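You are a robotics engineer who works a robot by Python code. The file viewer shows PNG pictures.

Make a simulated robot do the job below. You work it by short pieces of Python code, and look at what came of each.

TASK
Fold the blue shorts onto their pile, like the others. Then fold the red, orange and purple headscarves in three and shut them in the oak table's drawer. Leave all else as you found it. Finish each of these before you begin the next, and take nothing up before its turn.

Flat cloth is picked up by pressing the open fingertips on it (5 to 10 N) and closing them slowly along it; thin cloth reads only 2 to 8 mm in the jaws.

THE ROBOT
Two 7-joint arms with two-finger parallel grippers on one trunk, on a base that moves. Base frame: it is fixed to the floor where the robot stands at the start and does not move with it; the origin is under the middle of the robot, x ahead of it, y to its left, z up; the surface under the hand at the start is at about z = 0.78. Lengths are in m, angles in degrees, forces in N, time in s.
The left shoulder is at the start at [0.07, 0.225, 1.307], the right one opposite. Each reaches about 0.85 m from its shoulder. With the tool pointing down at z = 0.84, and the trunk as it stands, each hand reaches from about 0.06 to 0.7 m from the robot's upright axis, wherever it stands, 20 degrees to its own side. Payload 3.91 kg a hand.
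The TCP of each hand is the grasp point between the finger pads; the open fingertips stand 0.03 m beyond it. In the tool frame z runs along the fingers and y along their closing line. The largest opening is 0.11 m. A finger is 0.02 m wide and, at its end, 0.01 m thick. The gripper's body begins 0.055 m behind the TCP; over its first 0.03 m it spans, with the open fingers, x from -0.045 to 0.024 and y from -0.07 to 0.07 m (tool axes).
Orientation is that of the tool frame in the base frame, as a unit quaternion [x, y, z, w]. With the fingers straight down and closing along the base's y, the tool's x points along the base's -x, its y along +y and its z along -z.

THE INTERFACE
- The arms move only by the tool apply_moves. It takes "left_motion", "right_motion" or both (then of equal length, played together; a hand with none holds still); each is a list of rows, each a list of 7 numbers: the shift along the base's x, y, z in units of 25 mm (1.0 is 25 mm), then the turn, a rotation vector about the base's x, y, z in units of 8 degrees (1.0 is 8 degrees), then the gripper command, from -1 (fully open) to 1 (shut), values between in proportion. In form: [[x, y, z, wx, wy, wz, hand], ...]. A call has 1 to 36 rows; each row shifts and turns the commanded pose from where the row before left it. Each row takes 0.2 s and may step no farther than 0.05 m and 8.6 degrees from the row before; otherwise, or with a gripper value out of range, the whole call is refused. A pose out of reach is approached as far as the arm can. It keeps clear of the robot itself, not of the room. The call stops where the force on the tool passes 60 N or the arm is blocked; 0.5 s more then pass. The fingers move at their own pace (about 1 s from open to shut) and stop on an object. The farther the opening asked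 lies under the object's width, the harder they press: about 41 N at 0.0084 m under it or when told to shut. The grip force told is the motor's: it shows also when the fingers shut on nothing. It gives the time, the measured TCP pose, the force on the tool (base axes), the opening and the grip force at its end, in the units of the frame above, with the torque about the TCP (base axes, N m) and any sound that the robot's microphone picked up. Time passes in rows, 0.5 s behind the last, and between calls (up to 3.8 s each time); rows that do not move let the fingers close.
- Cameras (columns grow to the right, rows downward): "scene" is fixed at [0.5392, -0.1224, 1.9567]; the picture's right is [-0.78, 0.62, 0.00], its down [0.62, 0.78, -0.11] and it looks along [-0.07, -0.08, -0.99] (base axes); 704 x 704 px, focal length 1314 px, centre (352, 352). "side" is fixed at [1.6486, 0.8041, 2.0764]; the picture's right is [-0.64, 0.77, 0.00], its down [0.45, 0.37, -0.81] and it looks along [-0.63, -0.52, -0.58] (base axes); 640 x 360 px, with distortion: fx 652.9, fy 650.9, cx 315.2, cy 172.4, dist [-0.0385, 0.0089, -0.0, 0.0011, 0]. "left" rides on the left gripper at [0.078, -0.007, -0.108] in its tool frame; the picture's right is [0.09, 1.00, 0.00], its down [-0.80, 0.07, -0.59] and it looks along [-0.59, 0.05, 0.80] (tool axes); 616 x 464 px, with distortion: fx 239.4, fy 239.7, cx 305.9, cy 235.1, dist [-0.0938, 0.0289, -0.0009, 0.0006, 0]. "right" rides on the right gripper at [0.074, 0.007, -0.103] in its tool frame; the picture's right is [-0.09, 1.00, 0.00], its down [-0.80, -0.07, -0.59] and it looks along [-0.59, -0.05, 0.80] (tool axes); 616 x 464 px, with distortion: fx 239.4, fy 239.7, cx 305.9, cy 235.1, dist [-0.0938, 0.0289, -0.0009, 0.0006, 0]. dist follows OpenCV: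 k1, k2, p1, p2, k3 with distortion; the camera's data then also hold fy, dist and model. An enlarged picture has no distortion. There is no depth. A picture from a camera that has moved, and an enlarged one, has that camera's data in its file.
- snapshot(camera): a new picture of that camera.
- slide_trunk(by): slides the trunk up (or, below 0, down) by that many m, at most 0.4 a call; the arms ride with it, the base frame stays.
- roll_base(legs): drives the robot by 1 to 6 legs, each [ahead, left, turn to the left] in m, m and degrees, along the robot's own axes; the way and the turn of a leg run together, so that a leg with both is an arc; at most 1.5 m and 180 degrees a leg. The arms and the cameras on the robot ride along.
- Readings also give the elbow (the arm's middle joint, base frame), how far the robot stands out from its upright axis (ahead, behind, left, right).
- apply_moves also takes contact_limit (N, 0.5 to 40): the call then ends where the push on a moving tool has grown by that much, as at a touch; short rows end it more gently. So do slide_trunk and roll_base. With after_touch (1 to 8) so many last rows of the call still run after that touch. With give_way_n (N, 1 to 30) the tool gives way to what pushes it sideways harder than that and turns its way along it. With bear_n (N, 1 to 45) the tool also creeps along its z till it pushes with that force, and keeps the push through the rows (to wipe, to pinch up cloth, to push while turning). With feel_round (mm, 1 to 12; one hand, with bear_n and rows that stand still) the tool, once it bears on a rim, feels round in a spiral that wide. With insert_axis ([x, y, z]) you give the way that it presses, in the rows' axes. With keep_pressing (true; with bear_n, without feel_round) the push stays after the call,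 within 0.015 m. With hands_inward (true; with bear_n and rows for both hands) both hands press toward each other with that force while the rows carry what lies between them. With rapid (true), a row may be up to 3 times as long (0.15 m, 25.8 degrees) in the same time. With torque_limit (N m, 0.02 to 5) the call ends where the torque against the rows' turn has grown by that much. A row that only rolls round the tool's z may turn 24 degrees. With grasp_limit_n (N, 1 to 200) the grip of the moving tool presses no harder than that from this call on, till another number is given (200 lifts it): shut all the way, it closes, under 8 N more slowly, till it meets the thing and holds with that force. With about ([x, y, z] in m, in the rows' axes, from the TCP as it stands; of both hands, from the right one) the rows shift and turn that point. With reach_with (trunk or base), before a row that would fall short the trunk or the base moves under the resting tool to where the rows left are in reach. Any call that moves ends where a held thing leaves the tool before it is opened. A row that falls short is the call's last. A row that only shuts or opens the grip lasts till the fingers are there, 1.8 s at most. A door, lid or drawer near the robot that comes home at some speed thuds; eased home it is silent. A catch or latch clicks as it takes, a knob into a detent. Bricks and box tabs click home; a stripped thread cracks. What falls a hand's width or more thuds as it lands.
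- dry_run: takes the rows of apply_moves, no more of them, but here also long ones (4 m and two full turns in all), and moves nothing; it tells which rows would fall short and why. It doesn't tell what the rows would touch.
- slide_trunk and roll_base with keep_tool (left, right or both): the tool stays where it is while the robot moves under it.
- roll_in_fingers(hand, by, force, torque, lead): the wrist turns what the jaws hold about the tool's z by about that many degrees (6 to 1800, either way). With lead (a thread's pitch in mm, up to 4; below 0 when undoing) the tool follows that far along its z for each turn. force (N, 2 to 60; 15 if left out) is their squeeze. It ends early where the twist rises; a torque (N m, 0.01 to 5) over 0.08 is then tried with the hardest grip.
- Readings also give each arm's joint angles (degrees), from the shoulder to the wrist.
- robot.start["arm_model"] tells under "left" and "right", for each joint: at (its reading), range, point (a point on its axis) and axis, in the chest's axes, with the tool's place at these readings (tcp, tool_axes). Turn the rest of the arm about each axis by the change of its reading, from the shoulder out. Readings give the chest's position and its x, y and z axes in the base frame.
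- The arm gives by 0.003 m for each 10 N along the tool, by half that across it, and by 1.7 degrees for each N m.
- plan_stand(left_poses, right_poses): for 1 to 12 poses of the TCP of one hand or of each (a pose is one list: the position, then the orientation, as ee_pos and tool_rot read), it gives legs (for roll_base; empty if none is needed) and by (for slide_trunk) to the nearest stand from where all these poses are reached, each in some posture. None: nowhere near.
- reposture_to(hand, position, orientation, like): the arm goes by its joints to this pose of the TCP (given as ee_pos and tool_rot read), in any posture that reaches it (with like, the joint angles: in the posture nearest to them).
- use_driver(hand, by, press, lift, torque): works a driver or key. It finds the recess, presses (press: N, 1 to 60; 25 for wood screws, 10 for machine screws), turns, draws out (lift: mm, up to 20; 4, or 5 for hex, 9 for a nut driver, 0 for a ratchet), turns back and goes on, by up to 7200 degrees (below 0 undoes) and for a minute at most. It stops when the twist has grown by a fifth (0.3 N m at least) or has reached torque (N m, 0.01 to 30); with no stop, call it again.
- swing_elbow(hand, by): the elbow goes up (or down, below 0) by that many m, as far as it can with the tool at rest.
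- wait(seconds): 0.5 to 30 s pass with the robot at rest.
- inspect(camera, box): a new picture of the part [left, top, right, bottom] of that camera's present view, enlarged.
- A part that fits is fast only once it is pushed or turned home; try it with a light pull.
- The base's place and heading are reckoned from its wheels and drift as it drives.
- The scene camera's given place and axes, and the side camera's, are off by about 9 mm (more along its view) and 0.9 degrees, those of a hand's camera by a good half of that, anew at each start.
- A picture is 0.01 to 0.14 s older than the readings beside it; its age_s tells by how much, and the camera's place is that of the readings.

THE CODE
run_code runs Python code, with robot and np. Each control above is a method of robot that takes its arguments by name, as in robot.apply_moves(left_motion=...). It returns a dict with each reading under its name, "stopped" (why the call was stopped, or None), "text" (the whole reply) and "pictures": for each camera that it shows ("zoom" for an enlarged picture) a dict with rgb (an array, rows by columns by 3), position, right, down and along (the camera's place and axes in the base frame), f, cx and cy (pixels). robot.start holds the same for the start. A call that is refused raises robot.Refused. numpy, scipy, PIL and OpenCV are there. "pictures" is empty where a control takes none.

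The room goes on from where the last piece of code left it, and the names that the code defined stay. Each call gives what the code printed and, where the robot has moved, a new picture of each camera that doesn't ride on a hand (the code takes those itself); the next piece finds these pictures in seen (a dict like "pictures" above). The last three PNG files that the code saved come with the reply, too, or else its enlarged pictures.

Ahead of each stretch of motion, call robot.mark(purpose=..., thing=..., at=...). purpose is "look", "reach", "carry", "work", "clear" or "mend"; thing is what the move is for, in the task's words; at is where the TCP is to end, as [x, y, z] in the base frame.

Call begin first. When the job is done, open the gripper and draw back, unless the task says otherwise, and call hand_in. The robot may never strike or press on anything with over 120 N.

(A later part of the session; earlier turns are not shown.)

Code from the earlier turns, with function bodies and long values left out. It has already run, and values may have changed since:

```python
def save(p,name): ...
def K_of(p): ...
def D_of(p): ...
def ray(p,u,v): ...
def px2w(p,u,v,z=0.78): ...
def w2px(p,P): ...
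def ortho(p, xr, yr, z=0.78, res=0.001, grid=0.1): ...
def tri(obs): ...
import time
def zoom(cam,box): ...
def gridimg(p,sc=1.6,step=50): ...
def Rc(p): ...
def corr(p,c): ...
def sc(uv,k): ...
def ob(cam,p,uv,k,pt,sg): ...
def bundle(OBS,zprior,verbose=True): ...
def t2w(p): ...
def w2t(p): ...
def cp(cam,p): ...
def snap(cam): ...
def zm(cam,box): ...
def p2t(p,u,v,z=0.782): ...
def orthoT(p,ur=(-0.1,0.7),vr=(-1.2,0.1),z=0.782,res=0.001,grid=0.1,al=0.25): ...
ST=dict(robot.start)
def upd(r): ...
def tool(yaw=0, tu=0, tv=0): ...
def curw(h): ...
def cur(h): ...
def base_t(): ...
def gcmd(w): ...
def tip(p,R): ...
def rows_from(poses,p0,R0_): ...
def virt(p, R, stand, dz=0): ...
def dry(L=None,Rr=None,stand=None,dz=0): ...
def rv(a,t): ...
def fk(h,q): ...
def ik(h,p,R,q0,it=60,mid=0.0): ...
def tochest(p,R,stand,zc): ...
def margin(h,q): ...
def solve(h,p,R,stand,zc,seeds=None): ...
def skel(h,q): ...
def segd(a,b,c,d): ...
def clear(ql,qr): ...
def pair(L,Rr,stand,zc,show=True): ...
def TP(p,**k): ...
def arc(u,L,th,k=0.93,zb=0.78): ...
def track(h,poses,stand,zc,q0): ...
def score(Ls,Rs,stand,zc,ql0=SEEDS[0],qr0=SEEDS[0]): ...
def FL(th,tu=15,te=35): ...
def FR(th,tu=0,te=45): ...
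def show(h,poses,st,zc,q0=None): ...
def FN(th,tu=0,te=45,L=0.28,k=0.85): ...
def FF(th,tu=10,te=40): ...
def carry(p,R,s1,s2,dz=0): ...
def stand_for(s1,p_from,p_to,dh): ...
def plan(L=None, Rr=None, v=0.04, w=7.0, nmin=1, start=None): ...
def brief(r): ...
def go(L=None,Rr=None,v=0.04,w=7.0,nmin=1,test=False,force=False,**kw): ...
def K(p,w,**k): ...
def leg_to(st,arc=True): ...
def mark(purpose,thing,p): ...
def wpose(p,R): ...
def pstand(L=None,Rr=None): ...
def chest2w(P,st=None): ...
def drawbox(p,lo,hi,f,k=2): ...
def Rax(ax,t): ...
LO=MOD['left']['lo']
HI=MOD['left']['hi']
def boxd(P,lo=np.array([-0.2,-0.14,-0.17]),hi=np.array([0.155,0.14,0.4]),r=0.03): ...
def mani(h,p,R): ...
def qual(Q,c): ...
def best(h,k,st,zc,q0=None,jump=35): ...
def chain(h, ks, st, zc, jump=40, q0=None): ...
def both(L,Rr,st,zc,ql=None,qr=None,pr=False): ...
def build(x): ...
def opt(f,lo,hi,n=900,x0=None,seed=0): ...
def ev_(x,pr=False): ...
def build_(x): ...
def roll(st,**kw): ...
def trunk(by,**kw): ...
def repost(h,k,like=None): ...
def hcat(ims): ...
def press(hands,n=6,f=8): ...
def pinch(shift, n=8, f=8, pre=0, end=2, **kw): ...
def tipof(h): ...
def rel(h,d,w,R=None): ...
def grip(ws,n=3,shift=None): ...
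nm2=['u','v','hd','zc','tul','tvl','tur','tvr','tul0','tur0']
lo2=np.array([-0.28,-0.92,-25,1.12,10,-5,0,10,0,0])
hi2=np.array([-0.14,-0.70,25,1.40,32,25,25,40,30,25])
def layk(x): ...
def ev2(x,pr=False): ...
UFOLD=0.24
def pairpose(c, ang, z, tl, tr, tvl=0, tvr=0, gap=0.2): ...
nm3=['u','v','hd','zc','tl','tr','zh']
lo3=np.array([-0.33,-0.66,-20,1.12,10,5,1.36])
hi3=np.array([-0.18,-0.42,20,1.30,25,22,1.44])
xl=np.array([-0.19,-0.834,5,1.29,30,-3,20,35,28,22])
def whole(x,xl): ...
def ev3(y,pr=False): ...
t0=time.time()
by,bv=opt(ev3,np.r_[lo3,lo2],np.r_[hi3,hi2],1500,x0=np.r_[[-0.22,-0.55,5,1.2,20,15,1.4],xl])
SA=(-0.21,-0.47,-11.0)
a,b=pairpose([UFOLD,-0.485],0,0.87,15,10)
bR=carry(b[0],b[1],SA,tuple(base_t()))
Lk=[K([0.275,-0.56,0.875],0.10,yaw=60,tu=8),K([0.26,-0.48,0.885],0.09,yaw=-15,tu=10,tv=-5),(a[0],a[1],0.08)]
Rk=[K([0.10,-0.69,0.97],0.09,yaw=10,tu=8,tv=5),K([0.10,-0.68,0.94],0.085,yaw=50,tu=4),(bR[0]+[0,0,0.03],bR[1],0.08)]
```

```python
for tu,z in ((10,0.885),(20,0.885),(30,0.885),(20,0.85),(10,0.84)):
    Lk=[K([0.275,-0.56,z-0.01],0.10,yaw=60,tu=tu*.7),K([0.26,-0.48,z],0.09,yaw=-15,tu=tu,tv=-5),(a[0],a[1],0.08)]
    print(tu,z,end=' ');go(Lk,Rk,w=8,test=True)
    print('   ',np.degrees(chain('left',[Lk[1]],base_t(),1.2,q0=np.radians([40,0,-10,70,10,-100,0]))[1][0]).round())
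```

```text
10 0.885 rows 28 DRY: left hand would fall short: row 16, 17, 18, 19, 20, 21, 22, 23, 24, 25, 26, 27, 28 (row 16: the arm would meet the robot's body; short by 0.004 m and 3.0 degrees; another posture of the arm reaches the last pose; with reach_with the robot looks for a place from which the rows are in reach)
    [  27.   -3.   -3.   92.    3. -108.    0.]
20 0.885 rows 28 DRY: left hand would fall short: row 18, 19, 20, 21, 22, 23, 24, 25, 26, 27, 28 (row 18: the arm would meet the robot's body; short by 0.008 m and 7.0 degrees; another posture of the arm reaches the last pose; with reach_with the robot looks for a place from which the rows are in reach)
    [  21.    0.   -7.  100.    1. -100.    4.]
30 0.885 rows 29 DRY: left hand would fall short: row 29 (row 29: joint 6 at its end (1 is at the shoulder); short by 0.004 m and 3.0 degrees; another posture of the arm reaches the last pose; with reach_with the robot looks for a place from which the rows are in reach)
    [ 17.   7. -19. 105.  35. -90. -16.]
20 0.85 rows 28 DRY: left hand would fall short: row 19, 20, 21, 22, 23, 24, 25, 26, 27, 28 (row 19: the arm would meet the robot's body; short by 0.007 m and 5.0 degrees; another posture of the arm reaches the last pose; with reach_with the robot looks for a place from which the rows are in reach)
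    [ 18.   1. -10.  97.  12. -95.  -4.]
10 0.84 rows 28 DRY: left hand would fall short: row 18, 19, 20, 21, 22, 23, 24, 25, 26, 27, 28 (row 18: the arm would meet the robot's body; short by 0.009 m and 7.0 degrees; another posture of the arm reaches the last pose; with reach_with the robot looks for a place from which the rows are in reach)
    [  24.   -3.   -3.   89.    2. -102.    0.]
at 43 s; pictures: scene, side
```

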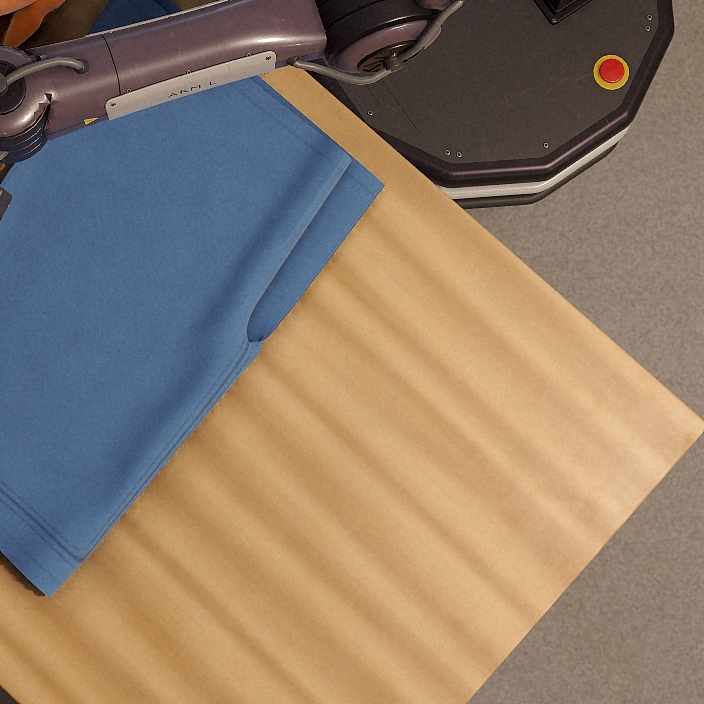

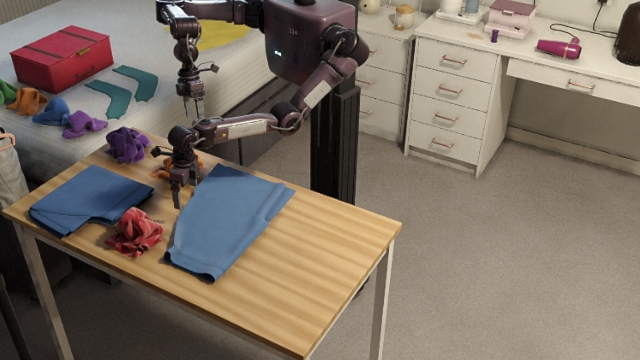

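```python
def qual(Q,c):
    if not len(Q): return np.zeros(0)
    D=np.degrees(Q);m=np.degrees(np.minimum(Q-LO,HI-Q)).min(1)
    cam=np.maximum(np.abs(D[:,6])-20,D[:,5]+92);cam2=np.maximum(160-np.abs(D[:,6]),92-D[:,5])
    return np.minimum(np.minimum(m,c*500),np.minimum(cam,cam2))
def chain(h,ks,st,zc,jump=40,q0=None):
    prev=None;hist=[]
    for k in ks:
        Q,pts,c=mani(h,*tochest(k[0],k[1],st,zc))
        if not len(Q): return -99,None,None
        s_=qual(Q,c)
        if prev is None:
            V=s_ if q0 is None else np.where(np.degrees(np.abs(Q-q0))[:,:6].max(1)>jump,-99,s_);bk=None
        else:
            D=np.degrees(np.abs(Q[:,None]-prev[0][None])).max(2);M=np.where(D<jump,prev[1][None]-D*0.01,-99)
            cross=(Q[:,None,6]*prev[0][None,:,6]<0);M=np.where(cross,np.minimum(M,np.degrees(Q[:,None,5]+prev[0][None,:,5])/2+92),M)
            bk=M.argmax(1);V=np.minimum(s_,M.max(1))+0.01*s_
        prev=(Q,V);hist.append((Q,pts,bk))
    i=V.argmax();val=V[i];qs=[];ps=[]
    for Q,pts,bk in hist[::-1]:
        qs.append(Q[i]);ps.append(pts[i]);i=bk[i] if bk is not None else 0
    return val,qs[::-1],ps[::-1]
xl=by[7:].copy();st,zc,L2,R2=layk(xl)
cE=carry([0.415,-0.775,0],np.eye(3),st,SA)[0];angE=90+SA[2]-st[2];print(cE,angE)
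for zh in (1.40,1.44):
  for zs in ((1.03,1.04,1.05,1.07),(1.02,1.02,1.03,1.05)):
    ks=[pairpose(np.array([UFOLD,-0.485])*(1-t)+cE[:2]*t,angE*t,z,15+15*t**.5,10+15*t) for t,z in zip((0,.3,.6,.9),zs)]
    L=[k[0][:2] for k in ks]+[carry(*k,st,SA,zh-zc) for k in L2];Rr=[k[1][:2] for k in ks]+[carry(*k,st,SA,zh-zc) for k in R2]
    print(zh,zs,np.round(both(L,Rr,SA,zh,pr=True),3))
```

```text
[ 0.38005958 -0.58313166  0.        ] 74.0
    [  -1.  -14.    5.  118.    3. -114.  -88.] [ 106.   -1. -126.   88.  -64.   15.   75.]
    [  -6.  -15.   -1.  122.   18. -105.  -75.] [ 101.   -3. -124.   70.  -70.   11.   40.]
    [ -8.  -8. -14. 124.  13. -93. -36.] [  97.   -6. -122.   55.  -69.    5.    8.]
    [ 13.  12. -45. 116.  35. -93.   0.] [  94.   -6. -117.   45.  -63.    0.  -22.]
    [  25.    6.  -41.  117.   10. -108.   28.] [ 103.   -4. -113.   46.  -67.    5.  -31.]
    [ 26.   4. -55. 104.  11. -95.  40.] [  97.   20. -113.   64.  -50.    7.  -36.]
    [ 29.  -3. -65.  86.   5. -82.  56.] [  82.   32. -107.   55.  -40.   21.  -52.]
    [ 34. -10. -74.  67.  -5. -70.  76.] [  71.   24. -121.   27.  -15.   52.  -44.]
1.4 (1.03, 1.04, 1.05, 1.07) [-1.261 12.193  0.062]
    [  -1.  -14.    6.  117.    2. -113.  -88.] [ 101.    1. -122.   86.  -69.   11.   72.]
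    [  -7.  -18.    1.  120.   15. -102.  -76.] [  99.   -4. -125.   69.  -69.   10.   40.]
    [-10.  -9. -14. 122.  16. -89. -40.] [  92.   -5. -116.   52.  -71.   -2.    4.]
    [ 11.  11. -45. 114.  39. -89.  -4.] [  88.   -5. -106.   41.  -66.  -10.  -30.]
    [  23.    4.  -38.  117.    2. -107.   32.] [ 100.   -3. -106.   44.  -71.   -2.  -36.]
    [ 25.   3. -52. 104.  -0. -95.  48.] [  97.   20. -113.   64.  -50.    7.  -36.]
    [ 30.  -2. -64.  86.  -3. -82.  64.] [  82.   32. -107.   55.  -40.   21.  -52.]
    [ 37.  -9. -75.  67. -12. -69.  84.] [  71.   24. -121.   27.  -15.   52.  -44.]
1.4 (1.02, 1.02, 1.03, 1.05) [-6.45  12.583  0.066]
    [  80.   56. -103.  110.  -58.   -5.   61.] [  98.   -1. -125.   83.  -66.    9.   72.]
    [ 51.  58. -71. 115. -60. -20.  76.] [  94.   -3. -122.   65.  -71.    5.   37.]
    [ 27.  38. -41. 114. -75. -48.  92.] [  87.   -5. -111.   48.  -72.   -8.    0.]
    [  8.   9. -27. 112. -38. -85.  56.] [  83.   -5. -102.   38.  -65.  -15.  -35.]
    [  21.    1.  -35.  117.   -6. -108.   36.] [  98.   -3. -102.   43.  -72.   -5.  -38.]
    [ 24.   2. -50. 104.  -6. -95.  52.] [  97.   20. -113.   64.  -50.    7.  -36.]
    [ 34.  -2. -62.  85. -29. -81.  88.] [  82.   32. -107.   55.  -40.   21.  -52.]
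    [ 45. -10. -81.  64. -32. -65. 109.] [  71.   24. -121.   27.  -15.   52.  -44.]
1.44 (1.03, 1.04, 1.05, 1.07) [ 7.207 12.253  0.067]
    [  91.   53. -118.  110.  -50.   -2.   64.] [  97.   -1. -126.   82.  -65.    9.   72.]
    [ 60.  58. -84. 113. -52. -18.  76.] [  91.   -4. -122.   63.  -70.    3.   36.]
    [ 34.  44. -55. 113. -63. -43.  92.] [  83.   -6. -110.   45.  -71.  -10.   -2.]
    [  8.  12. -31. 110. -34. -82.  56.] [ 79.  -5. -97.  35. -63. -20. -40.]
    [  23.    4.  -38.  117.    2. -107.   32.] [  98.   -3. -102.   43.  -72.   -5.  -38.]
    [ 25.   3. -52. 104.  -0. -95.  48.] [  97.   20. -113.   64.  -50.    7.  -36.]
    [ 34.  -2. -62.  85. -29. -81.  88.] [  82.   32. -107.   55.  -40.   21.  -52.]
    [ 45. -10. -81.  64. -32. -65. 109.] [  71.   24. -121.   27.  -15.   52.  -44.]
1.44 (1.02, 1.02, 1.03, 1.05) [ 7.207 11.822  0.067]
at 43 s; pictures: none, as the robot has not moved
```

```python
def V(k,st,zc): return virt(k[0],k[1],st,zc-ST['chest position'][2])+(0.0,)
def dryk(L,Rr):
    kw={}
    if L: kw['left_motion']=rows_from(L,*cur('left'))
    if Rr: kw['right_motion']=rows_from(Rr,*cur('right'))
    return robot.dry_run(**kw)['text']
a,b=pairpose([UFOLD,-0.485],0,0.85,15,10);a0,b0=pairpose([UFOLD,-0.485],0,0.785,15,10)
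bR=carry(b[0],b[1],SA,tuple(base_t()))
Lk=[K([0.275,-0.56,0.865],0.10,yaw=60,tu=21),K([0.26,-0.48,0.865],0.09,yaw=-15,tu=32,tv=-5),(a[0],a[1],0.08)]
Rk=[K([0.10,-0.69,0.97],0.09,yaw=10,tu=8,tv=5),K([0.10,-0.68,0.92],0.085,yaw=50,tu=4),(bR[0],bR[1],0.08)]
go(Lk,Rk,w=8,test=True)
st,zc,L2,R2=layk(xl)
for push in (0,0.03,0.06):
  for tlm in (30,38):
    ks=[pairpose(np.array([UFOLD,-0.485])*(1-t)+cE[:2]*t+[push*np.sin(np.pi*t*.8),0],angE*t,z,15+(tlm-15)*t**.5,10+15*t) for t,z in zip((0,.3,.6,1),(1.025,1.03,1.035,1.04))]
    L=Lk+[V(a0,SA,1.2)]+[V(k[0],SA,1.44) for k in ks]+[V(k,st,zc) for k in L2]
    Rr=Rk+[V(b0,SA,1.2)]+[V(k[1],SA,1.44) for k in ks]+[V(k,st,zc) for k in R2]
    print(push,tlm,dryk(L,Rr))
```

```text
rows 29 DRY: every row is in reach
0 30 every row is in reach
0 38 every row is in reach
0.03 30 every row is in reach
0.03 38 every row is in reach
0.06 30 right hand would fall short: row 7, 8 (row 7: the arm would meet the robot's body; short by 0.03 m and 8.0 degrees; another posture of the arm reaches the last pose; with reach_with the robot looks for a place from which the rows are in reach)
0.06 38 right hand would fall short: row 7, 8 (row 7: the arm would meet the robot's body; short by 0.03 m and 8.0 degrees; another posture of the arm reaches the last pose; with reach_with the robot looks for a place from which the rows are in reach)
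at 43 s; pictures: scene, side
```

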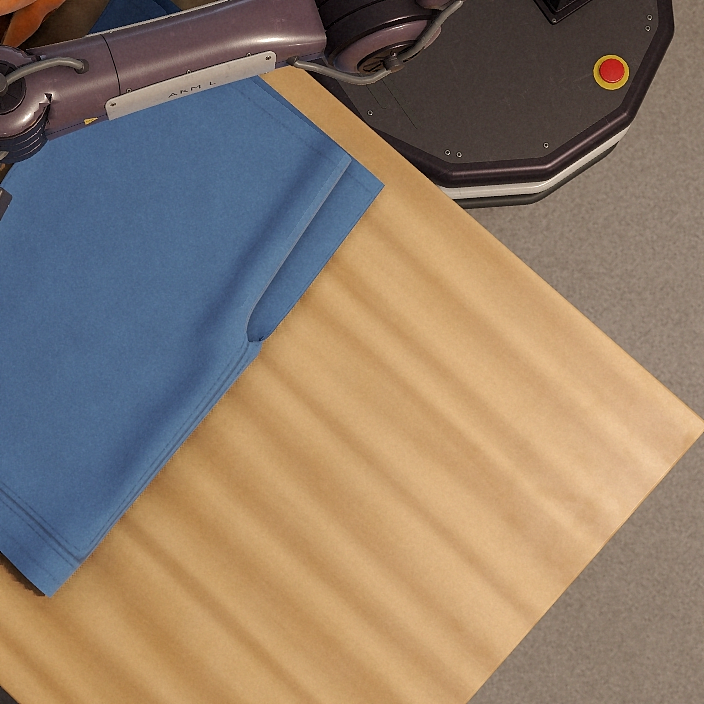

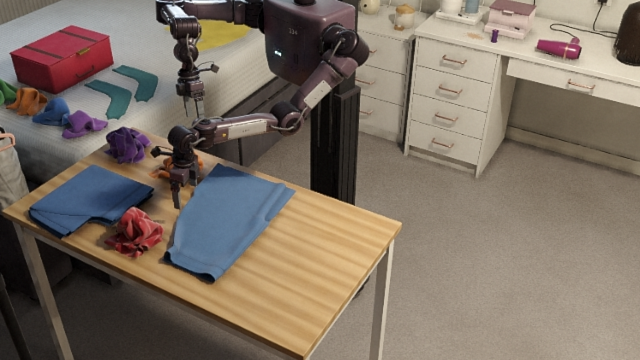

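```python
mark('reach','blue shorts',[UFOLD,-0.385,0.88])
go(Lk,Rk,w=8)
roll(SA,keep_tool='left')
pl=snap('left');pr_=snap('right');ps=snap('scene')
save(hcat([pl['rgb'],pr_['rgb']]),'a.png')
save(hcat([orthoT(p,(-0.05,0.6),(-0.75,-0.25),z=0.785,res=0.0011,grid=0.05) for p in (ps,pl,pr_)]),'c.png')
save(zm('side',[120,140,330,300]),'b.png')
```

```text
t 52.1 stopped: None
  left tip [ 0.2392 -0.3834  0.8504] z [-0.01 -0.26 -0.97] y [ 1.    0.   -0.01] F [1.0, -1.1, 2.3] w 0.0796 gf 0.2 q [26.2, -6.2, 20.6, 91.0, 1.4, -114.8, -93.5]
  right tip [ 0.0871 -0.6525  0.8511] z [ 0.   -0.17 -0.99] y [-1.    0.04 -0.01] F [0.2, -0.8, 0.0] w 0.0809 gf 0.0 q [107.4, 1.3, -123.1, 90.1, -67.1, 14.3, 74.7]
  base [ -0.357  -0.518 -13.575] chest z 1.2019
   left joints allow a turn about the tool's z of : [90.0, -60.0]
   right joints allow a turn about the tool's z of : [100.0, -260.0]
t 53.6 stopped: None
  left tip [ 0.2396 -0.3847  0.8496] z [-0.01 -0.26 -0.97] y [ 1.   -0.   -0.01] F [0.0, -0.8, 2.8] w 0.0796 gf 0.1 q [23.5, -7.6, 19.5, 94.6, 1.3, -115.6, -92.9]
  right tip [ 0.1048 -0.6458  0.8513] z [-0.   -0.17 -0.99] y [-1.    0.04 -0.  ] F [1.0, 0.2, -1.1] w 0.0809 gf 0.0 q [107.4, 1.2, -123.2, 89.8, -67.2, 14.6, 74.5]
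  base [ -0.341  -0.51  -13.675] chest z 1.2019
   cut short : leg 1
at 54 s; pictures: scene, side, a.png, c.png, b.png
```

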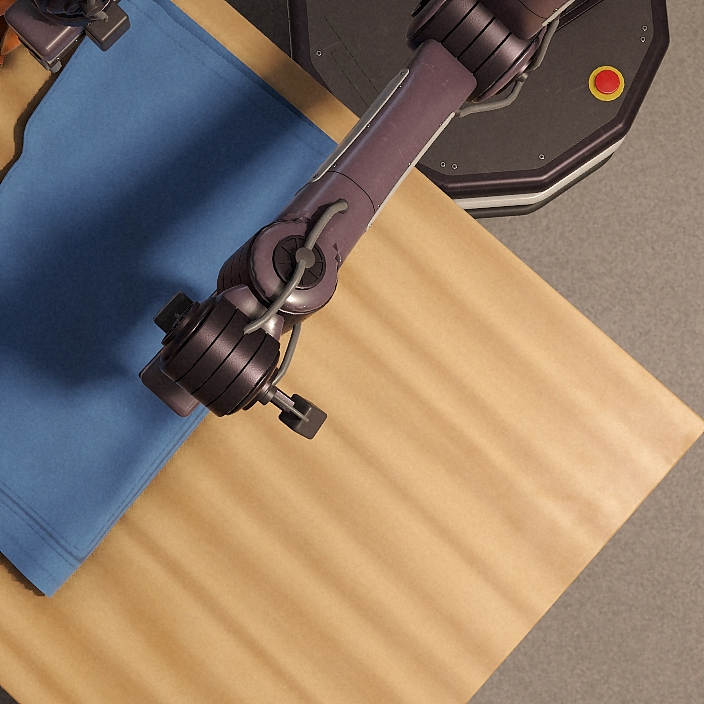

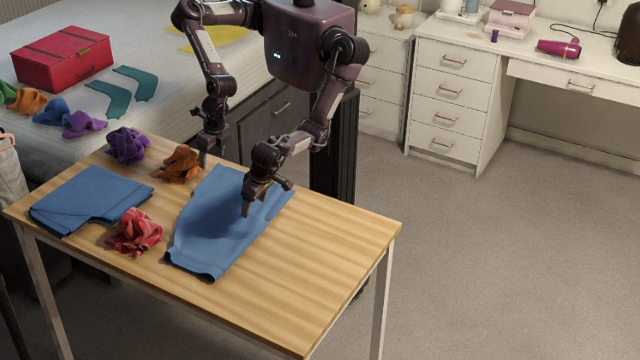

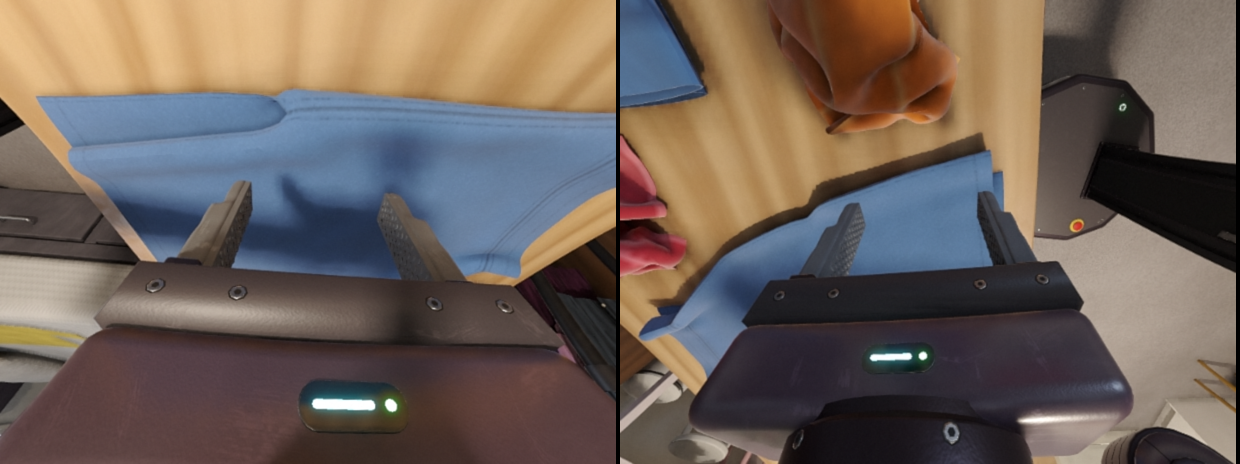

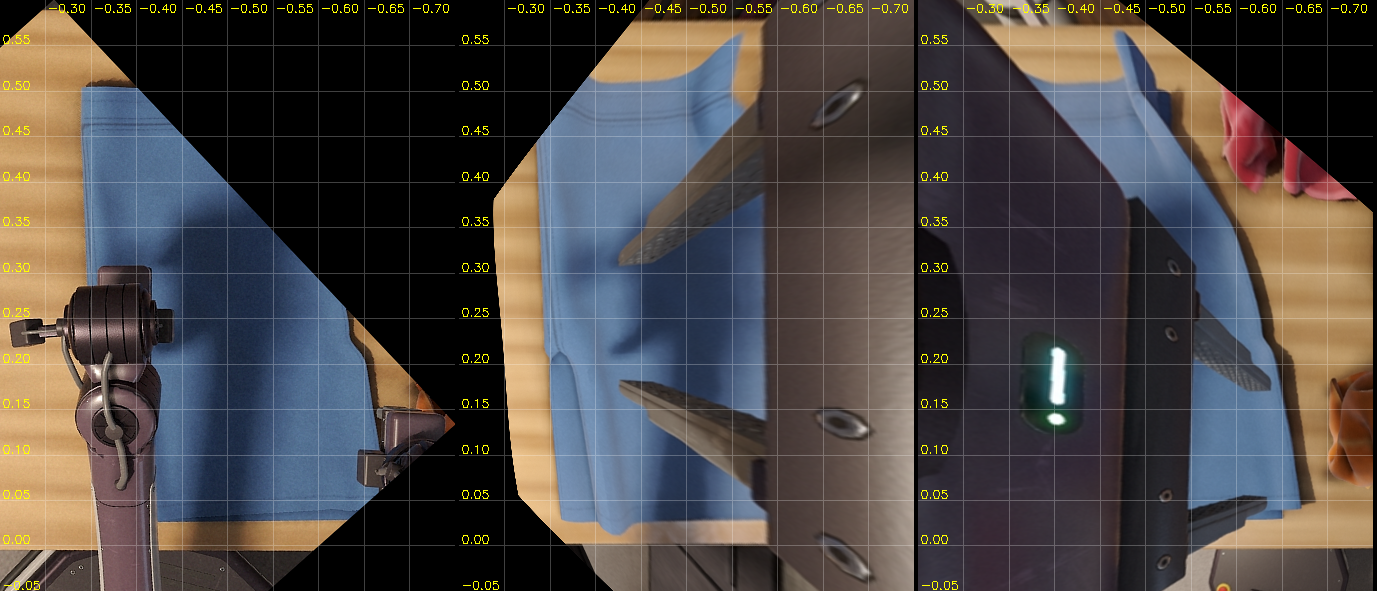

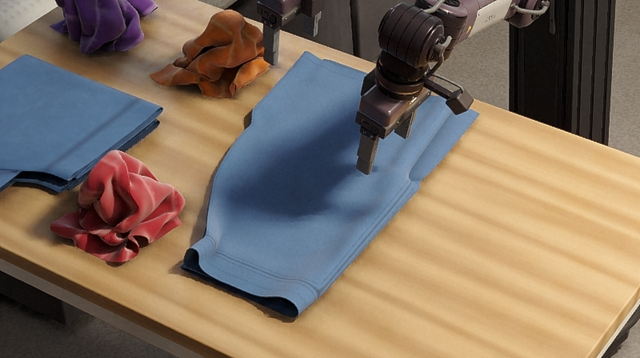

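```python
ql=np.radians(ST['left_joint angles']);qr=np.radians(ST['right_joint angles'])
for st_ in [(-0.21,-0.47,-11),(-0.25,-0.47,-11),(-0.24,-0.48,-5)]:
  for zc_ in (1.24,1.28,1.32):
    o=[]
    for z in (0.85,0.785):
        a,b=pairpose([UFOLD,-0.497],0,z,15,10)
        l=chain('left',[a],st_,zc_,q0=ql,jump=45);r_=chain('right',[b],st_,zc_,q0=qr,jump=45);o+=[l[0],r_[0]]
    print(st_,zc_,np.round(o,1))
```

```text
(-0.21, -0.47, -11) 1.24 [ 4.  17.9 12.2 17. ]
(-0.21, -0.47, -11) 1.28 [ 9.5 17.1  5.8 16.3]
(-0.21, -0.47, -11) 1.32 [11.2 17.   2.5 16.4]
(-0.25, -0.47, -11) 1.24 [ 4.5 15.2 11.8 14.8]
(-0.25, -0.47, -11) 1.28 [ 9.9 14.7  5.8 14.1]
(-0.25, -0.47, -11) 1.32 [10.1 14.5  6.2 12.7]
(-0.24, -0.48, -5) 1.24 [ 4.8 18.6  9.5 19.8]
(-0.24, -0.48, -5) 1.28 [ 9.7 17.5  3.7 19.4]
(-0.24, -0.48, -5) 1.32 [ 7.8 19.6  5.9 18.7]
at 54 s; pictures: none, as the robot has not moved
```

```python
SA=(-0.24,-0.49,-11.0)
trunk(0.07,keep_tool='both')
roll(SA,keep_tool='left')
a,b=pairpose([UFOLD,-0.497],0,0.82,15,10);a0,b0=pairpose([UFOLD,-0.497],0,0.797,15,10)
SA=tuple(base_t());st,zc,L2,R2=layk(xl);cE=carry([0.425,-0.775,0],np.eye(3),st,SA)[0];angE=90+SA[2]-st[2];print(cE,angE)
ks=[pairpose(np.array([UFOLD,-0.497])*(1-t)+cE[:2]*t,angE*t,z,15+(32-15)*t**.5,10+15*t) for t,z in zip((0,.3,.6,1),(1.0,1.025,1.035,1.04))]
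print(dryk([a,a0]+[V(k[0],SA,1.44) for k in ks]+[V(k,st,zc) for k in L2],[b,b0]+[V(k[1],SA,1.44) for k in ks]+[V(k,st,zc) for k in R2]))
```

```text
t 55.2 stopped: None
  left tip [ 0.239  -0.3843  0.849 ] z [-0.01 -0.26 -0.97] y [ 1.   -0.   -0.01] F [0.4, -1.8, 2.6] w 0.0796 gf 0.1 q [20.0, -8.7, 21.9, 88.5, -1.0, -105.8, -93.7]
  right tip [ 0.1048 -0.6453  0.8513] z [-0.   -0.17 -0.99] y [-1.    0.04 -0.  ] F [0.1, 0.6, -0.3] w 0.0809 gf 0.1 q [99.3, -1.9, -128.0, 83.9, -62.3, 9.9, 73.8]
  base [ -0.341  -0.51  -13.675] chest z 1.2699
t 56.8 stopped: None
  left tip [ 0.2385 -0.3852  0.8501] z [-0.01 -0.26 -0.97] y [ 1.   -0.   -0.01] F [-0.4, -1.1, 2.3] w 0.0796 gf 0.1 q [17.6, -9.9, 20.9, 91.7, -1.2, -106.5, -93.2]
  right tip [ 0.1196 -0.64    0.8517] z [-0.   -0.17 -0.98] y [-1.    0.03 -0.01] F [0.7, -0.7, -1.7] w 0.0809 gf 0.2 q [99.4, -1.8, -128.0, 84.1, -62.3, 9.9, 73.9]
  base [ -0.329  -0.508 -13.375] chest z 1.2699
   cut short : leg 1
[ 0.26493364 -0.64822266  0.        ] 71.62499666549428
left hand would fall short: row 5, 6, 7 (row 5: the arm would meet the robot's body; short by 0.061 m and 19.0 degrees; another posture of the arm reaches the last pose; with reach_with the robot looks for a place from which the rows are in reach)
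right hand would fall short: row 1, 2 (row 1: the arm would meet the robot's body; short by 0.026 m and 0.0 degrees; another posture of the arm reaches the last pose; with reach_with the robot looks for a place from which the rows are in reach)
at 57 s; pictures: scene, side
```

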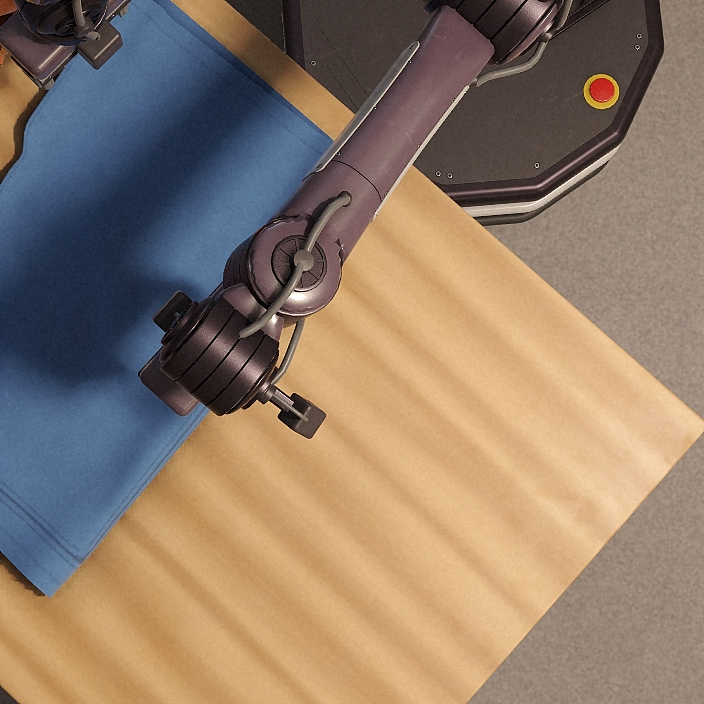

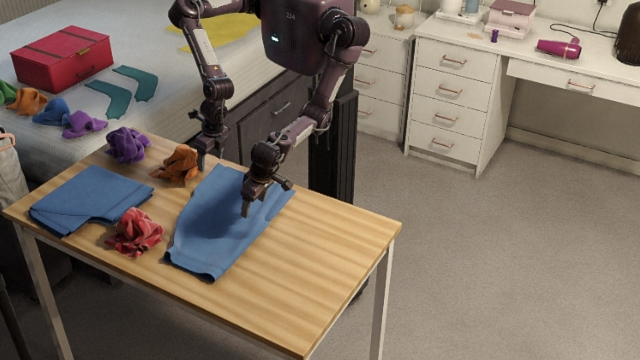

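```python
def clr_now(h):
    q=np.radians(ST[h+'_joint angles']);x,Q_,_,_=fk(h,q);QQ,_,c=mani(h,x,Q_);i=np.abs(QQ-q).max(1).argmin();return c[i]
print('model clearance now',clr_now('left'),clr_now('right'))
zc_=ST['chest position'][2]
for st_ in [(-0.329,-0.508,0),(-0.329,-0.508,5),(-0.30,-0.52,5),(-0.30,-0.52,0),(-0.28,-0.54,5)]:
    cE=carry([0.425,-0.775,0],np.eye(3),st,st_)[0];angE=90+st_[2]-st[2]
    ks=[pairpose(np.array([UFOLD,-0.497])*(1-t)+cE[:2]*t,angE*t,z,15+(32-15)*t**.5,10+15*t) for t,z in zip((0,.3,.6,1),(1.0,1.025,1.035,1.04))]
    print(st_,cE.round(3),dryk([V(k,st_,zc_) for k in (cur('left'),a,a0)]+[V(k[0],st_,1.44) for k in ks]+[V(k,st,zc) for k in L2],[V(k,st_,zc_) for k in (cur('right'),b,b0)]+[V(k[1],st_,1.44) for k in ks]+[V(k,st,zc) for k in R2]))
```

```text
model clearance now 0.015283707441577879 0.030769839098839777
(-0.329, -0.508, 0) [ 0.282 -0.507  0.   ] left hand would fall short: row 2, 3, 5, 6, 7, 8, 9, 10 (row 2: the arm would meet the robot's body; short by 0.011 m and 0.0 degrees; another posture of the arm reaches the last pose; with reach_with the robot looks for a place from which the rows are in reach)
(-0.329, -0.508, 5) [ 0.279 -0.454  0.   ] left hand would fall short: row 1, 2, 3, 4, 5, 6, 7, 8, 9, 10 (row 1: the arm would meet the robot's body; short by 0.01 m and 1.0 degrees; another posture of the arm reaches the last pose; with reach_with the robot looks for a place from which the rows are in reach)
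(-0.3, -0.52, 5) [ 0.308 -0.466  0.   ] left hand would fall short: row 2, 3, 4, 5, 6, 7, 8, 9, 10 (row 2: the arm would meet the robot's body; short by 0.021 m and 0.0 degrees; another posture of the arm reaches the last pose; with reach_with the robot looks for a place from which the rows are in reach)
(-0.3, -0.52, 0) [ 0.311 -0.519  0.   ] left hand would fall short: row 3, 6, 7, 8, 9, 10 (row 3: the arm would meet the robot's body; short by 0.023 m and 0.0 degrees; another posture of the arm reaches the last pose; with reach_with the robot looks for a place from which the rows are in reach)
(-0.28, -0.54, 5) [ 0.328 -0.486  0.   ] left hand would fall short: row 3, 6, 7, 8, 9, 10 (row 3: the arm would meet the robot's body; short by 0.022 m and 0.0 degrees; another posture of the arm reaches the last pose; with reach_with the robot looks for a place from which the rows are in reach)
at 57 s; pictures: scene, side
```

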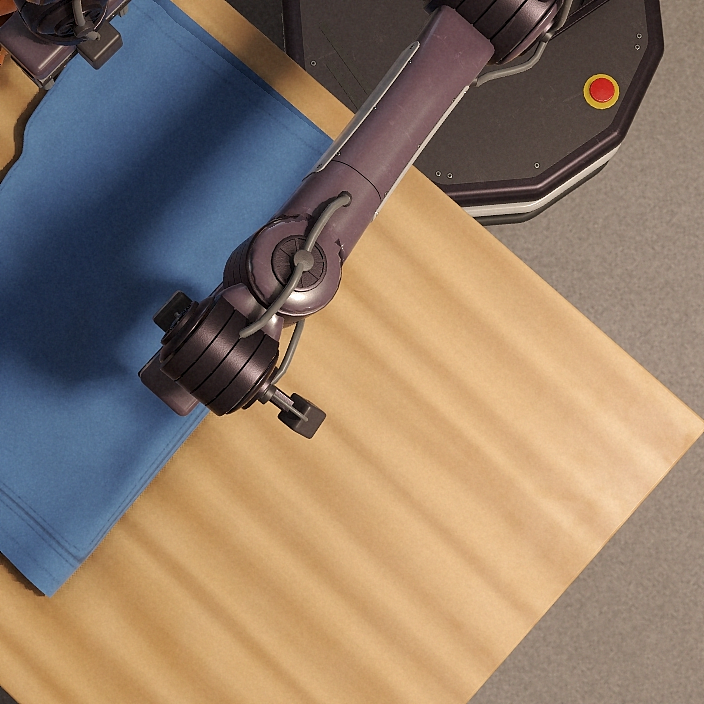

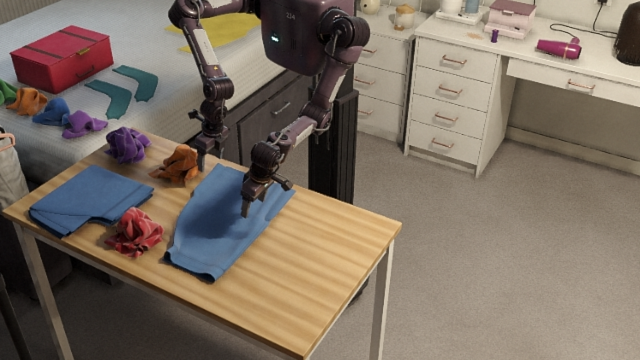

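```python
_mani=mani
def mani(h,p,R):
    Q,pts,c=_mani(h,p,R);return Q,pts,c-0.014
nm4=['u','v','hd','zcA','tl','tr','tlm','pu','pv','phd','zc','tul','tvl','tur','tvr','tul0','tur0']
lo4=np.array([-0.335,-0.56,-25,1.18,0,0,10,-0.28,-0.92,-15,1.22,15,-5,0,10,15,5]);hi4=np.array([-0.2,-0.40,10,1.28,12,15,35,-0.15,-0.74,20,1.38,30,20,25,40,30,25])
def layk2(d):
    L=[];Rr=[]
    for a_,(v,z) in zip((0,.35,.7,1),((-0.775,1.05),(-0.86,0.975),(-0.94,0.895),(-0.995,0.825))):
        L.append(K([0.325,v,z],0,yaw=0,tu=d['tul0']+(d['tul']-d['tul0'])*a_,tv=d['tvl']*a_));Rr.append(K([0.525,v,z],0,yaw=180,tu=d['tur0']+(d['tur']-d['tur0'])*a_,tv=d['tvr']*a_))
    return L,Rr
def seq4(x):
    d=dict(zip(nm4,x));sA=(d['u'],d['v'],d['hd']);sP=(d['pu'],d['pv'],d['phd'])
    cE=carry([0.425,-0.775,0],np.eye(3),sP,sA)[0];angE=90+sA[2]-sP[2];z0=0.785+1.44-d['zcA']
    S=[(k[0],k[1],sA,d['zcA']) for k in [pairpose([UFOLD,-0.497],0,z,d['tl'],d['tr']) for z in (0.83,0.785)]]
    for t,z,tl in zip((.25,.5,.75,1),(max(z0,1.02),1.03,1.035,1.04),(d['tl']*.6+d['tlm']*.4,d['tl']*.25+d['tlm']*.75,d['tlm'],(d['tlm']+d['tul0'])/2)):
        k=pairpose(np.array([UFOLD,-0.497])*(1-t)+cE[:2]*t,angE*t,z,tl,d['tr']+(d['tur0']-d['tr'])*t);S.append((k[0],k[1],sA,1.44))
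    for l,r_ in zip(*layk2(d)): S.append((l,r_,sP,d['zc']))
    return S,sP
def ev4(x,pr=False,fam=0):
    S,sP=seq4(x);b0_=tuple(base_t());zc0=ST['chest position'][2]
    L=[V(s_[0],s_[2],s_[3]) for s_ in S];Rr=[V(s_[1],s_[2],s_[3]) for s_ in S]
    r=both(L,Rr,b0_,zc0,ql=np.radians([10,0,0,100,0,-105,-90] if fam==0 else [90,40,-110,100,-60,0,60]),qr=qr,pr=pr);leg=np.hypot(sP[0]-0.02,sP[1]+1.05)-0.30
    if pr: print(np.round(r,3),leg);print(dryk(L,Rr))
    return min(r[0],r[1],r[2]*300,20)+min(leg,0)*1000+0.08*x[12]+0.02*x[14]-0.1*abs(x[11]-x[4])
RES={}
for fam in (0,1):
    bx,bv=opt(lambda x:ev4(x,fam=fam),lo4,hi4,1500,x0=[-0.27,-0.48,-11,1.22,5,8,28,-0.183,-0.829,5,1.29,28,0,15,35,28,22]);RES[fam]=bx
    print(fam,bv,dict(zip(nm4,bx.round(3).tolist())));ev4(bx,True,fam)
```

```text
0 0.48463227941476705 {'u': -0.224, 'v': -0.404, 'hd': -17.083, 'zcA': 1.265, 'tl': 12.0, 'tr': 3.075, 'tlm': 23.092, 'pu': -0.178, 'pv': -0.825, 'phd': 2.416, 'zc': 1.277, 'tul': 30.0, 'tvl': -5.0, 'tur': 23.063, 'tvr': 40.0, 'tul0': 27.572, 'tur0': 24.143}
    [  -0.   -3.  -11.  107.   35. -104.  -96.] [  90.    9. -119.   77.  -64.    5.   52.]
    [   5.   -2.  -17.   95.   73. -100. -128.] [  78.    9. -110.   68.  -68.   -5.   43.]
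    [   2.    1.  -21.  108.   63. -103.  -96.] [  80.    3. -100.   55.  -78.  -10.   18.]
    [ -4.  -5. -19. 113.  40. -92. -60.] [ 70.  -5. -71.  34. -78. -40. -22.]
    [ -1.   2. -28. 111.  28. -86. -20.] [ 66.  -8. -56.  29. -61. -55. -61.]
    [ 13.   9. -44. 103.  27. -87.  16.] [  61.   -8.  -46.   31.  -40.  -57. -100.]
    [  23.    1.  -33.  116.   -1. -112.   32.] [ 87. -10. -61.  26. -77. -41. -64.]
    [ 24.   1. -46. 105.  -4. -99.  48.] [ 84.  20. -87.  60. -61. -10. -52.]
    [ 32.  -3. -56.  85. -34. -84.  88.] [ 71.  33. -84.  59. -45.   5. -66.]
    [ 52. -10. -82.  62. -48. -60. 127.] [ 63.  29. -82.  35. -39.  29. -80.]
[1.885 2.106 0.056] 0.0002760099350346823
left hand would fall short: row 7 (row 7: the arm would meet the robot's body; short by 0.14 m and 2.0 degrees; another posture of the arm reaches the last pose; with reach_with the robot looks for a place from which the rows are in reach)
1 0.4330832761597818 {'u': -0.22, 'v': -0.423, 'hd': -17.615, 'zcA': 1.28, 'tl': 12.0, 'tr': 6.709, 'tlm': 28.966, 'pu': -0.189, 'pv': -0.831, 'phd': 3.625, 'zc': 1.255, 'tul': 30.0, 'tvl': -5.0, 'tur': 25.0, 'tvr': 40.0, 'tul0': 30.0, 'tur0': 25.0}
    [  78.   51. -107.  105.  -55.  -10.   68.] [  85.    4. -115.   72.  -70.   -1.   52.]
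    [  76.   47. -112.   99.  -48.  -10.   65.] [  75.    3. -108.   63.  -71.  -10.   44.]
    [ 72.  54. -97. 111. -54. -16.  84.] [ 79.  -0. -98.  53. -80. -15.  19.]
    [ 43.  49. -62. 112. -62. -36.  92.] [ 70.  -6. -72.  34. -78. -42. -20.]
    [  8.  16. -23. 109. -60. -72.  68.] [ 66.  -8. -58.  29. -59. -54. -60.]
    [ 17.  14. -39. 102. -31. -82.  68.] [  63.   -9.  -48.   27.  -38.  -55. -100.]
    [  26.   -1.  -32.  116.   -3. -111.   32.] [ 87. -10. -51.  23. -75. -50. -70.]
    [  24.   -3.  -41.  104.  -19. -100.   56.] [ 82.  20. -79.  58. -64. -15. -55.]
    [ 34.  -5. -53.  84. -42. -86.  92.] [ 70.  35. -77.  61. -48.   1. -68.]
    [ 54. -11. -80.  62. -52. -60. 128.] [ 61.  32. -72.  40. -43.  22. -84.]
[1.833 1.886 0.059] 0.0023640871854384016
left hand would fall short: row 4, 5, 6, 7 (row 4: the arm would meet the robot's body; short by 0.006 m and 3.0 degrees; another posture of the arm reaches the last pose; with reach_with the robot looks for a place from which the rows are in reach)
at 57 s; pictures: scene, side
```

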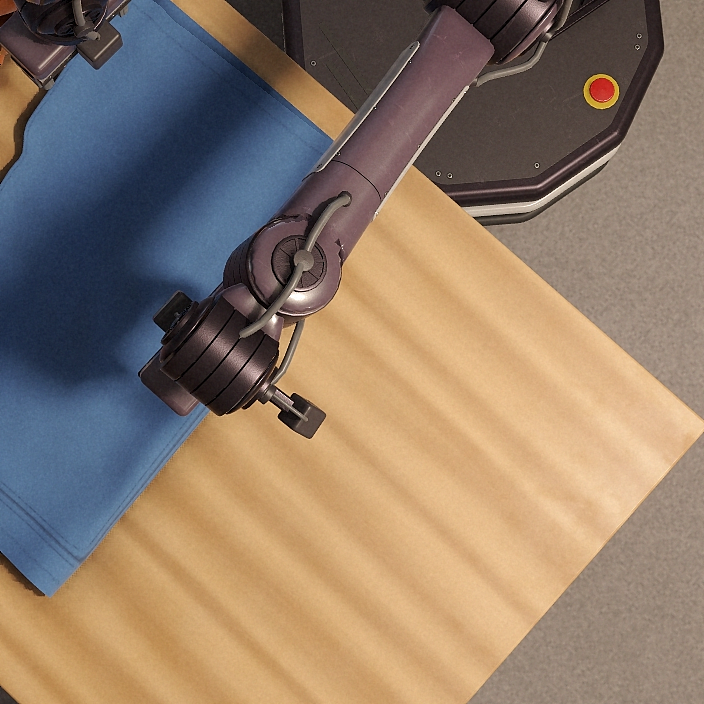

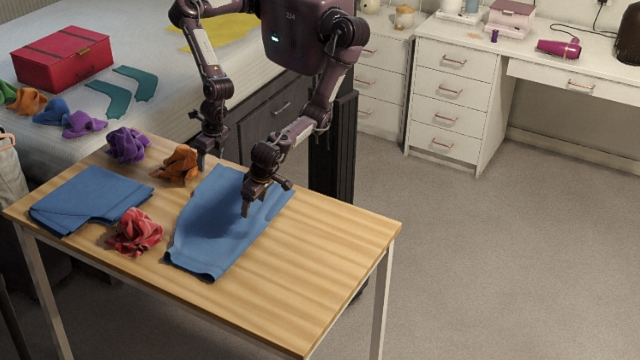

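```python
def okd(x,du=0,dv=0,dz=0):
    y=np.array(x,float);y[[0,7]]+=du;y[[1,8]]+=dv;y[10]+=dz;S,sP=seq4(y)
    t=dryk([V(s_[0],s_[2],s_[3]) for s_ in S],[V(s_[1],s_[2],s_[3]) for s_ in S]);return t
import re
def short(t):
    return 'ok' if 'every row' in t else ' | '.join(l.split(' hand')[0]+' '+l.split('short: ')[1][:95] for l in t.split('\n') if 'short: ' in l)
t0=time.time()
base_x=dict(u=-0.24,v=-0.46,hd=-13,zcA=1.27,tl=6,tr=6,tlm=30,pu=-0.175,pv=-0.822,phd=4,zc=1.30,tul=30,tvl=-3,tur=18,tvr=38,tul0=32,tur0=25)
def X(**k): d=dict(base_x);d.update(k);return [d[n] for n in nm4]
print(short(okd(X())),time.time()-t0)
for k in [dict(pv=-0.80),dict(pv=-0.78),dict(pv=-0.84,pu=-0.19),dict(pu=-0.155,pv=-0.80),dict(pu=-0.195),dict(zc=1.33),dict(zc=1.27),dict(phd=-2),dict(phd=10),dict(tul=20),dict(tvl=10),dict(tul0=25,zc=1.33),dict(u=-0.27),dict(u=-0.30,hd=-8),dict(tl=12)]:
    print(k,short(okd(X(**k))))
print(time.time()-t0)
```

```text
left row 5, 6, 7, 10 (row 5: the arm would meet the robot's body; short by 0.047 m and 19.0 degrees; 0.38133883476257324
{'pv': -0.8} left row 5, 6, 7, 10 (row 5: the arm would meet the robot's body; short by 0.053 m and 19.0 degrees;
{'pv': -0.78} left row 4, 5, 6, 7, 10 (row 4: the arm would meet the robot's body; short by 0.008 m and 3.0 degree
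{'pv': -0.84, 'pu': -0.19} left row 5, 6, 7 (row 5: the arm would meet the robot's body; short by 0.044 m and 19.0 degrees; the
{'pu': -0.155, 'pv': -0.8} left row 5, 6, 7, 10 (row 5: the arm would meet the robot's body; short by 0.052 m and 19.0 degrees;
{'pu': -0.195} left row 4, 5, 6, 7, 10 (row 4: the arm would meet the robot's body; short by 0.007 m and 3.0 degree
{'zc': 1.33} left row 5, 6, 7, 10 (row 5: the arm would meet the robot's body; short by 0.047 m and 19.0 degrees;
{'zc': 1.27} left row 5, 6, 7, 10 (row 5: the arm would meet the robot's body; short by 0.047 m and 19.0 degrees;
{'phd': -2} left row 5, 6, 7 (row 5: the arm would meet the robot's body; short by 0.036 m and 21.0 degrees; ano | right row 5, 6, 7 (row 5: the arm would meet the robot's body; short by 0.014 m and 5.0 degrees; anot
{'phd': 10} left row 4, 5, 6, 7, 10 (row 4: the arm would meet the robot's body; short by 0.009 m and 3.0 degree
{'tul': 20} left row 5, 6, 7, 10 (row 5: the arm would meet the robot's body; short by 0.047 m and 19.0 degrees;
{'tvl': 10} left row 5, 6, 7, 10 (row 5: the arm would meet the robot's body; short by 0.047 m and 19.0 degrees;
{'tul0': 25, 'zc': 1.33} left row 5, 6, 7, 10 (row 5: the arm would meet the robot's body; short by 0.047 m and 19.0 degrees;
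{'u': -0.27} left row 4, 5, 6, 7, 10 (row 4: the arm would meet the robot's body; short by 0.007 m and 3.0 degree
{'u': -0.3, 'hd': -8} left row 4, 5, 6, 7, 10 (row 4: the arm would meet the robot's body; short by 0.011 m and 7.0 degree
{'tl': 12} left row 4, 5, 6, 7, 10 (row 4: the arm would meet the robot's body; short by 0.007 m and 3.0 degree
7.3562140464782715
at 57 s; pictures: scene, side
```

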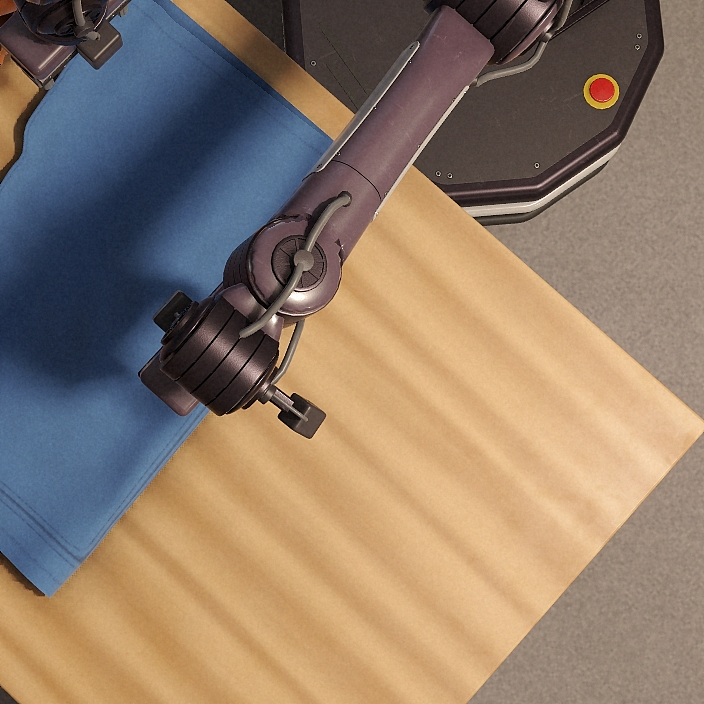

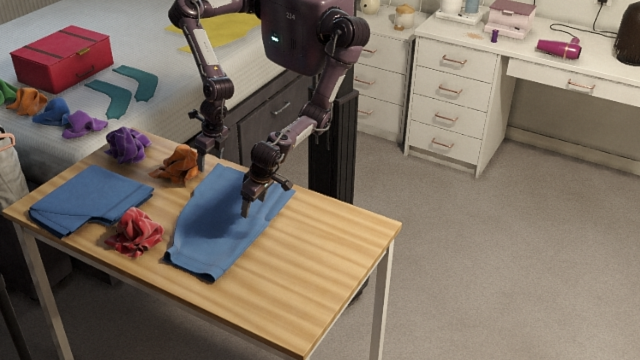

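```python
def seq5(d):
    sA=(d['u'],d['v'],d['hd']);sP=(d['pu'],d['pv'],d['phd'])
    cE=carry([0.425,-0.775,0],np.eye(3),sP,sA)[0];angE=90+sA[2]-sP[2];z0=0.785+1.44-d['zcA']
    S=[(k[0],k[1],sA,d['zcA']) for k in [pairpose([UFOLD,-0.497],0,z,d['tl'],d['tr']) for z in (0.83,0.785)]]
    for t,z,tl,cl in zip((.25,.5,.75,1),(max(z0,1.01),1.025,1.03,1.04),(d['t1'],d['t2'],d['t3'],d['tul0']),(.3,.7,1,0)):
        k=pairpose(np.array([UFOLD,-0.497])*(1-t)+cE[:2]*t+np.array([d['push'],d['side']])*np.sin(np.pi*t),angE*t,z,tl,d['tr']+(d['tur0']-d['tr'])*t,tvl=d['cl']*cl);S.append((k[0],k[1],sA,1.44))
    for l,r_ in zip(*layk2(d)): S.append((l,r_,sP,d['zc']))
    return S
def okd(d,du=0,dv=0,dz=0):
    d=dict(d);d['u']+=du;d['pu']+=du;d['v']+=dv;d['pv']+=dv;d['zc']+=dz;S=seq5(d)
    return dryk([V(s_[0],s_[2],s_[3]) for s_ in S],[V(s_[1],s_[2],s_[3]) for s_ in S])
D0=dict(u=-0.24,v=-0.46,hd=-13,zcA=1.27,tl=6,tr=6,t1=8,t2=14,t3=24,cl=10,push=0.02,side=0.0,pu=-0.18,pv=-0.832,phd=3,zc=1.30,tul=30,tvl=-3,tur=18,tvr=38,tul0=32,tur0=25)
for k in [{},dict(cl=20),dict(cl=0),dict(push=0.04),dict(side=0.03),dict(t2=20,t3=30,cl=20),dict(u=-0.28,v=-0.48,hd=-8)]:
    d=dict(D0);d.update(k);print(k,short(okd(d)))
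```

```text
{} left row 7 (row 7: the arm would meet the robot's body; short by 0.05 m and 0.0 degrees; another pos | right row 5 (row 5: the arm would meet the robot's body; short by 0.014 m and 6.0 degrees; another po
{'cl': 20} left row 7 (row 7: the arm would meet the robot's body; short by 0.034 m and 0.0 degrees; another po | right row 5 (row 5: the arm would meet the robot's body; short by 0.014 m and 6.0 degrees; another po
{'cl': 0} left row 7 (row 7: the arm would meet the robot's body; short by 0.075 m and 0.0 degrees; another po | right row 5 (row 5: the arm would meet the robot's body; short by 0.014 m and 6.0 degrees; another po
{'push': 0.04} left row 7 (row 7: the arm would meet the robot's body; short by 0.058 m and 0.0 degrees; another po | right row 4, 5, 6 (row 4: the arm would meet the robot's body; short by 0.023 m and 6.0 degrees; anot
{'side': 0.03} left row 7 (row 7: the arm would meet the robot's body; short by 0.056 m and 0.0 degrees; another po | right row 4, 5, 6 (row 4: the arm would meet the robot's body; short by 0.014 m and 4.0 degrees; anot
{'t2': 20, 't3': 30, 'cl': 20} left row 7 (row 7: the arm would meet the robot's body; short by 0.058 m and 0.0 degrees; another po | right row 5 (row 5: the arm would meet the robot's body; short by 0.014 m and 6.0 degrees; another po
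{'u': -0.28, 'v': -0.48, 'hd': -8} left row 7 (row 7: the arm would meet the robot's body; short by 0.07 m and 0.0 degrees; another pos | right row 4, 5, 6 (row 4: the arm would meet the robot's body; short by 0.008 m and 3.0 degrees; anot
at 57 s; pictures: scene, side
```

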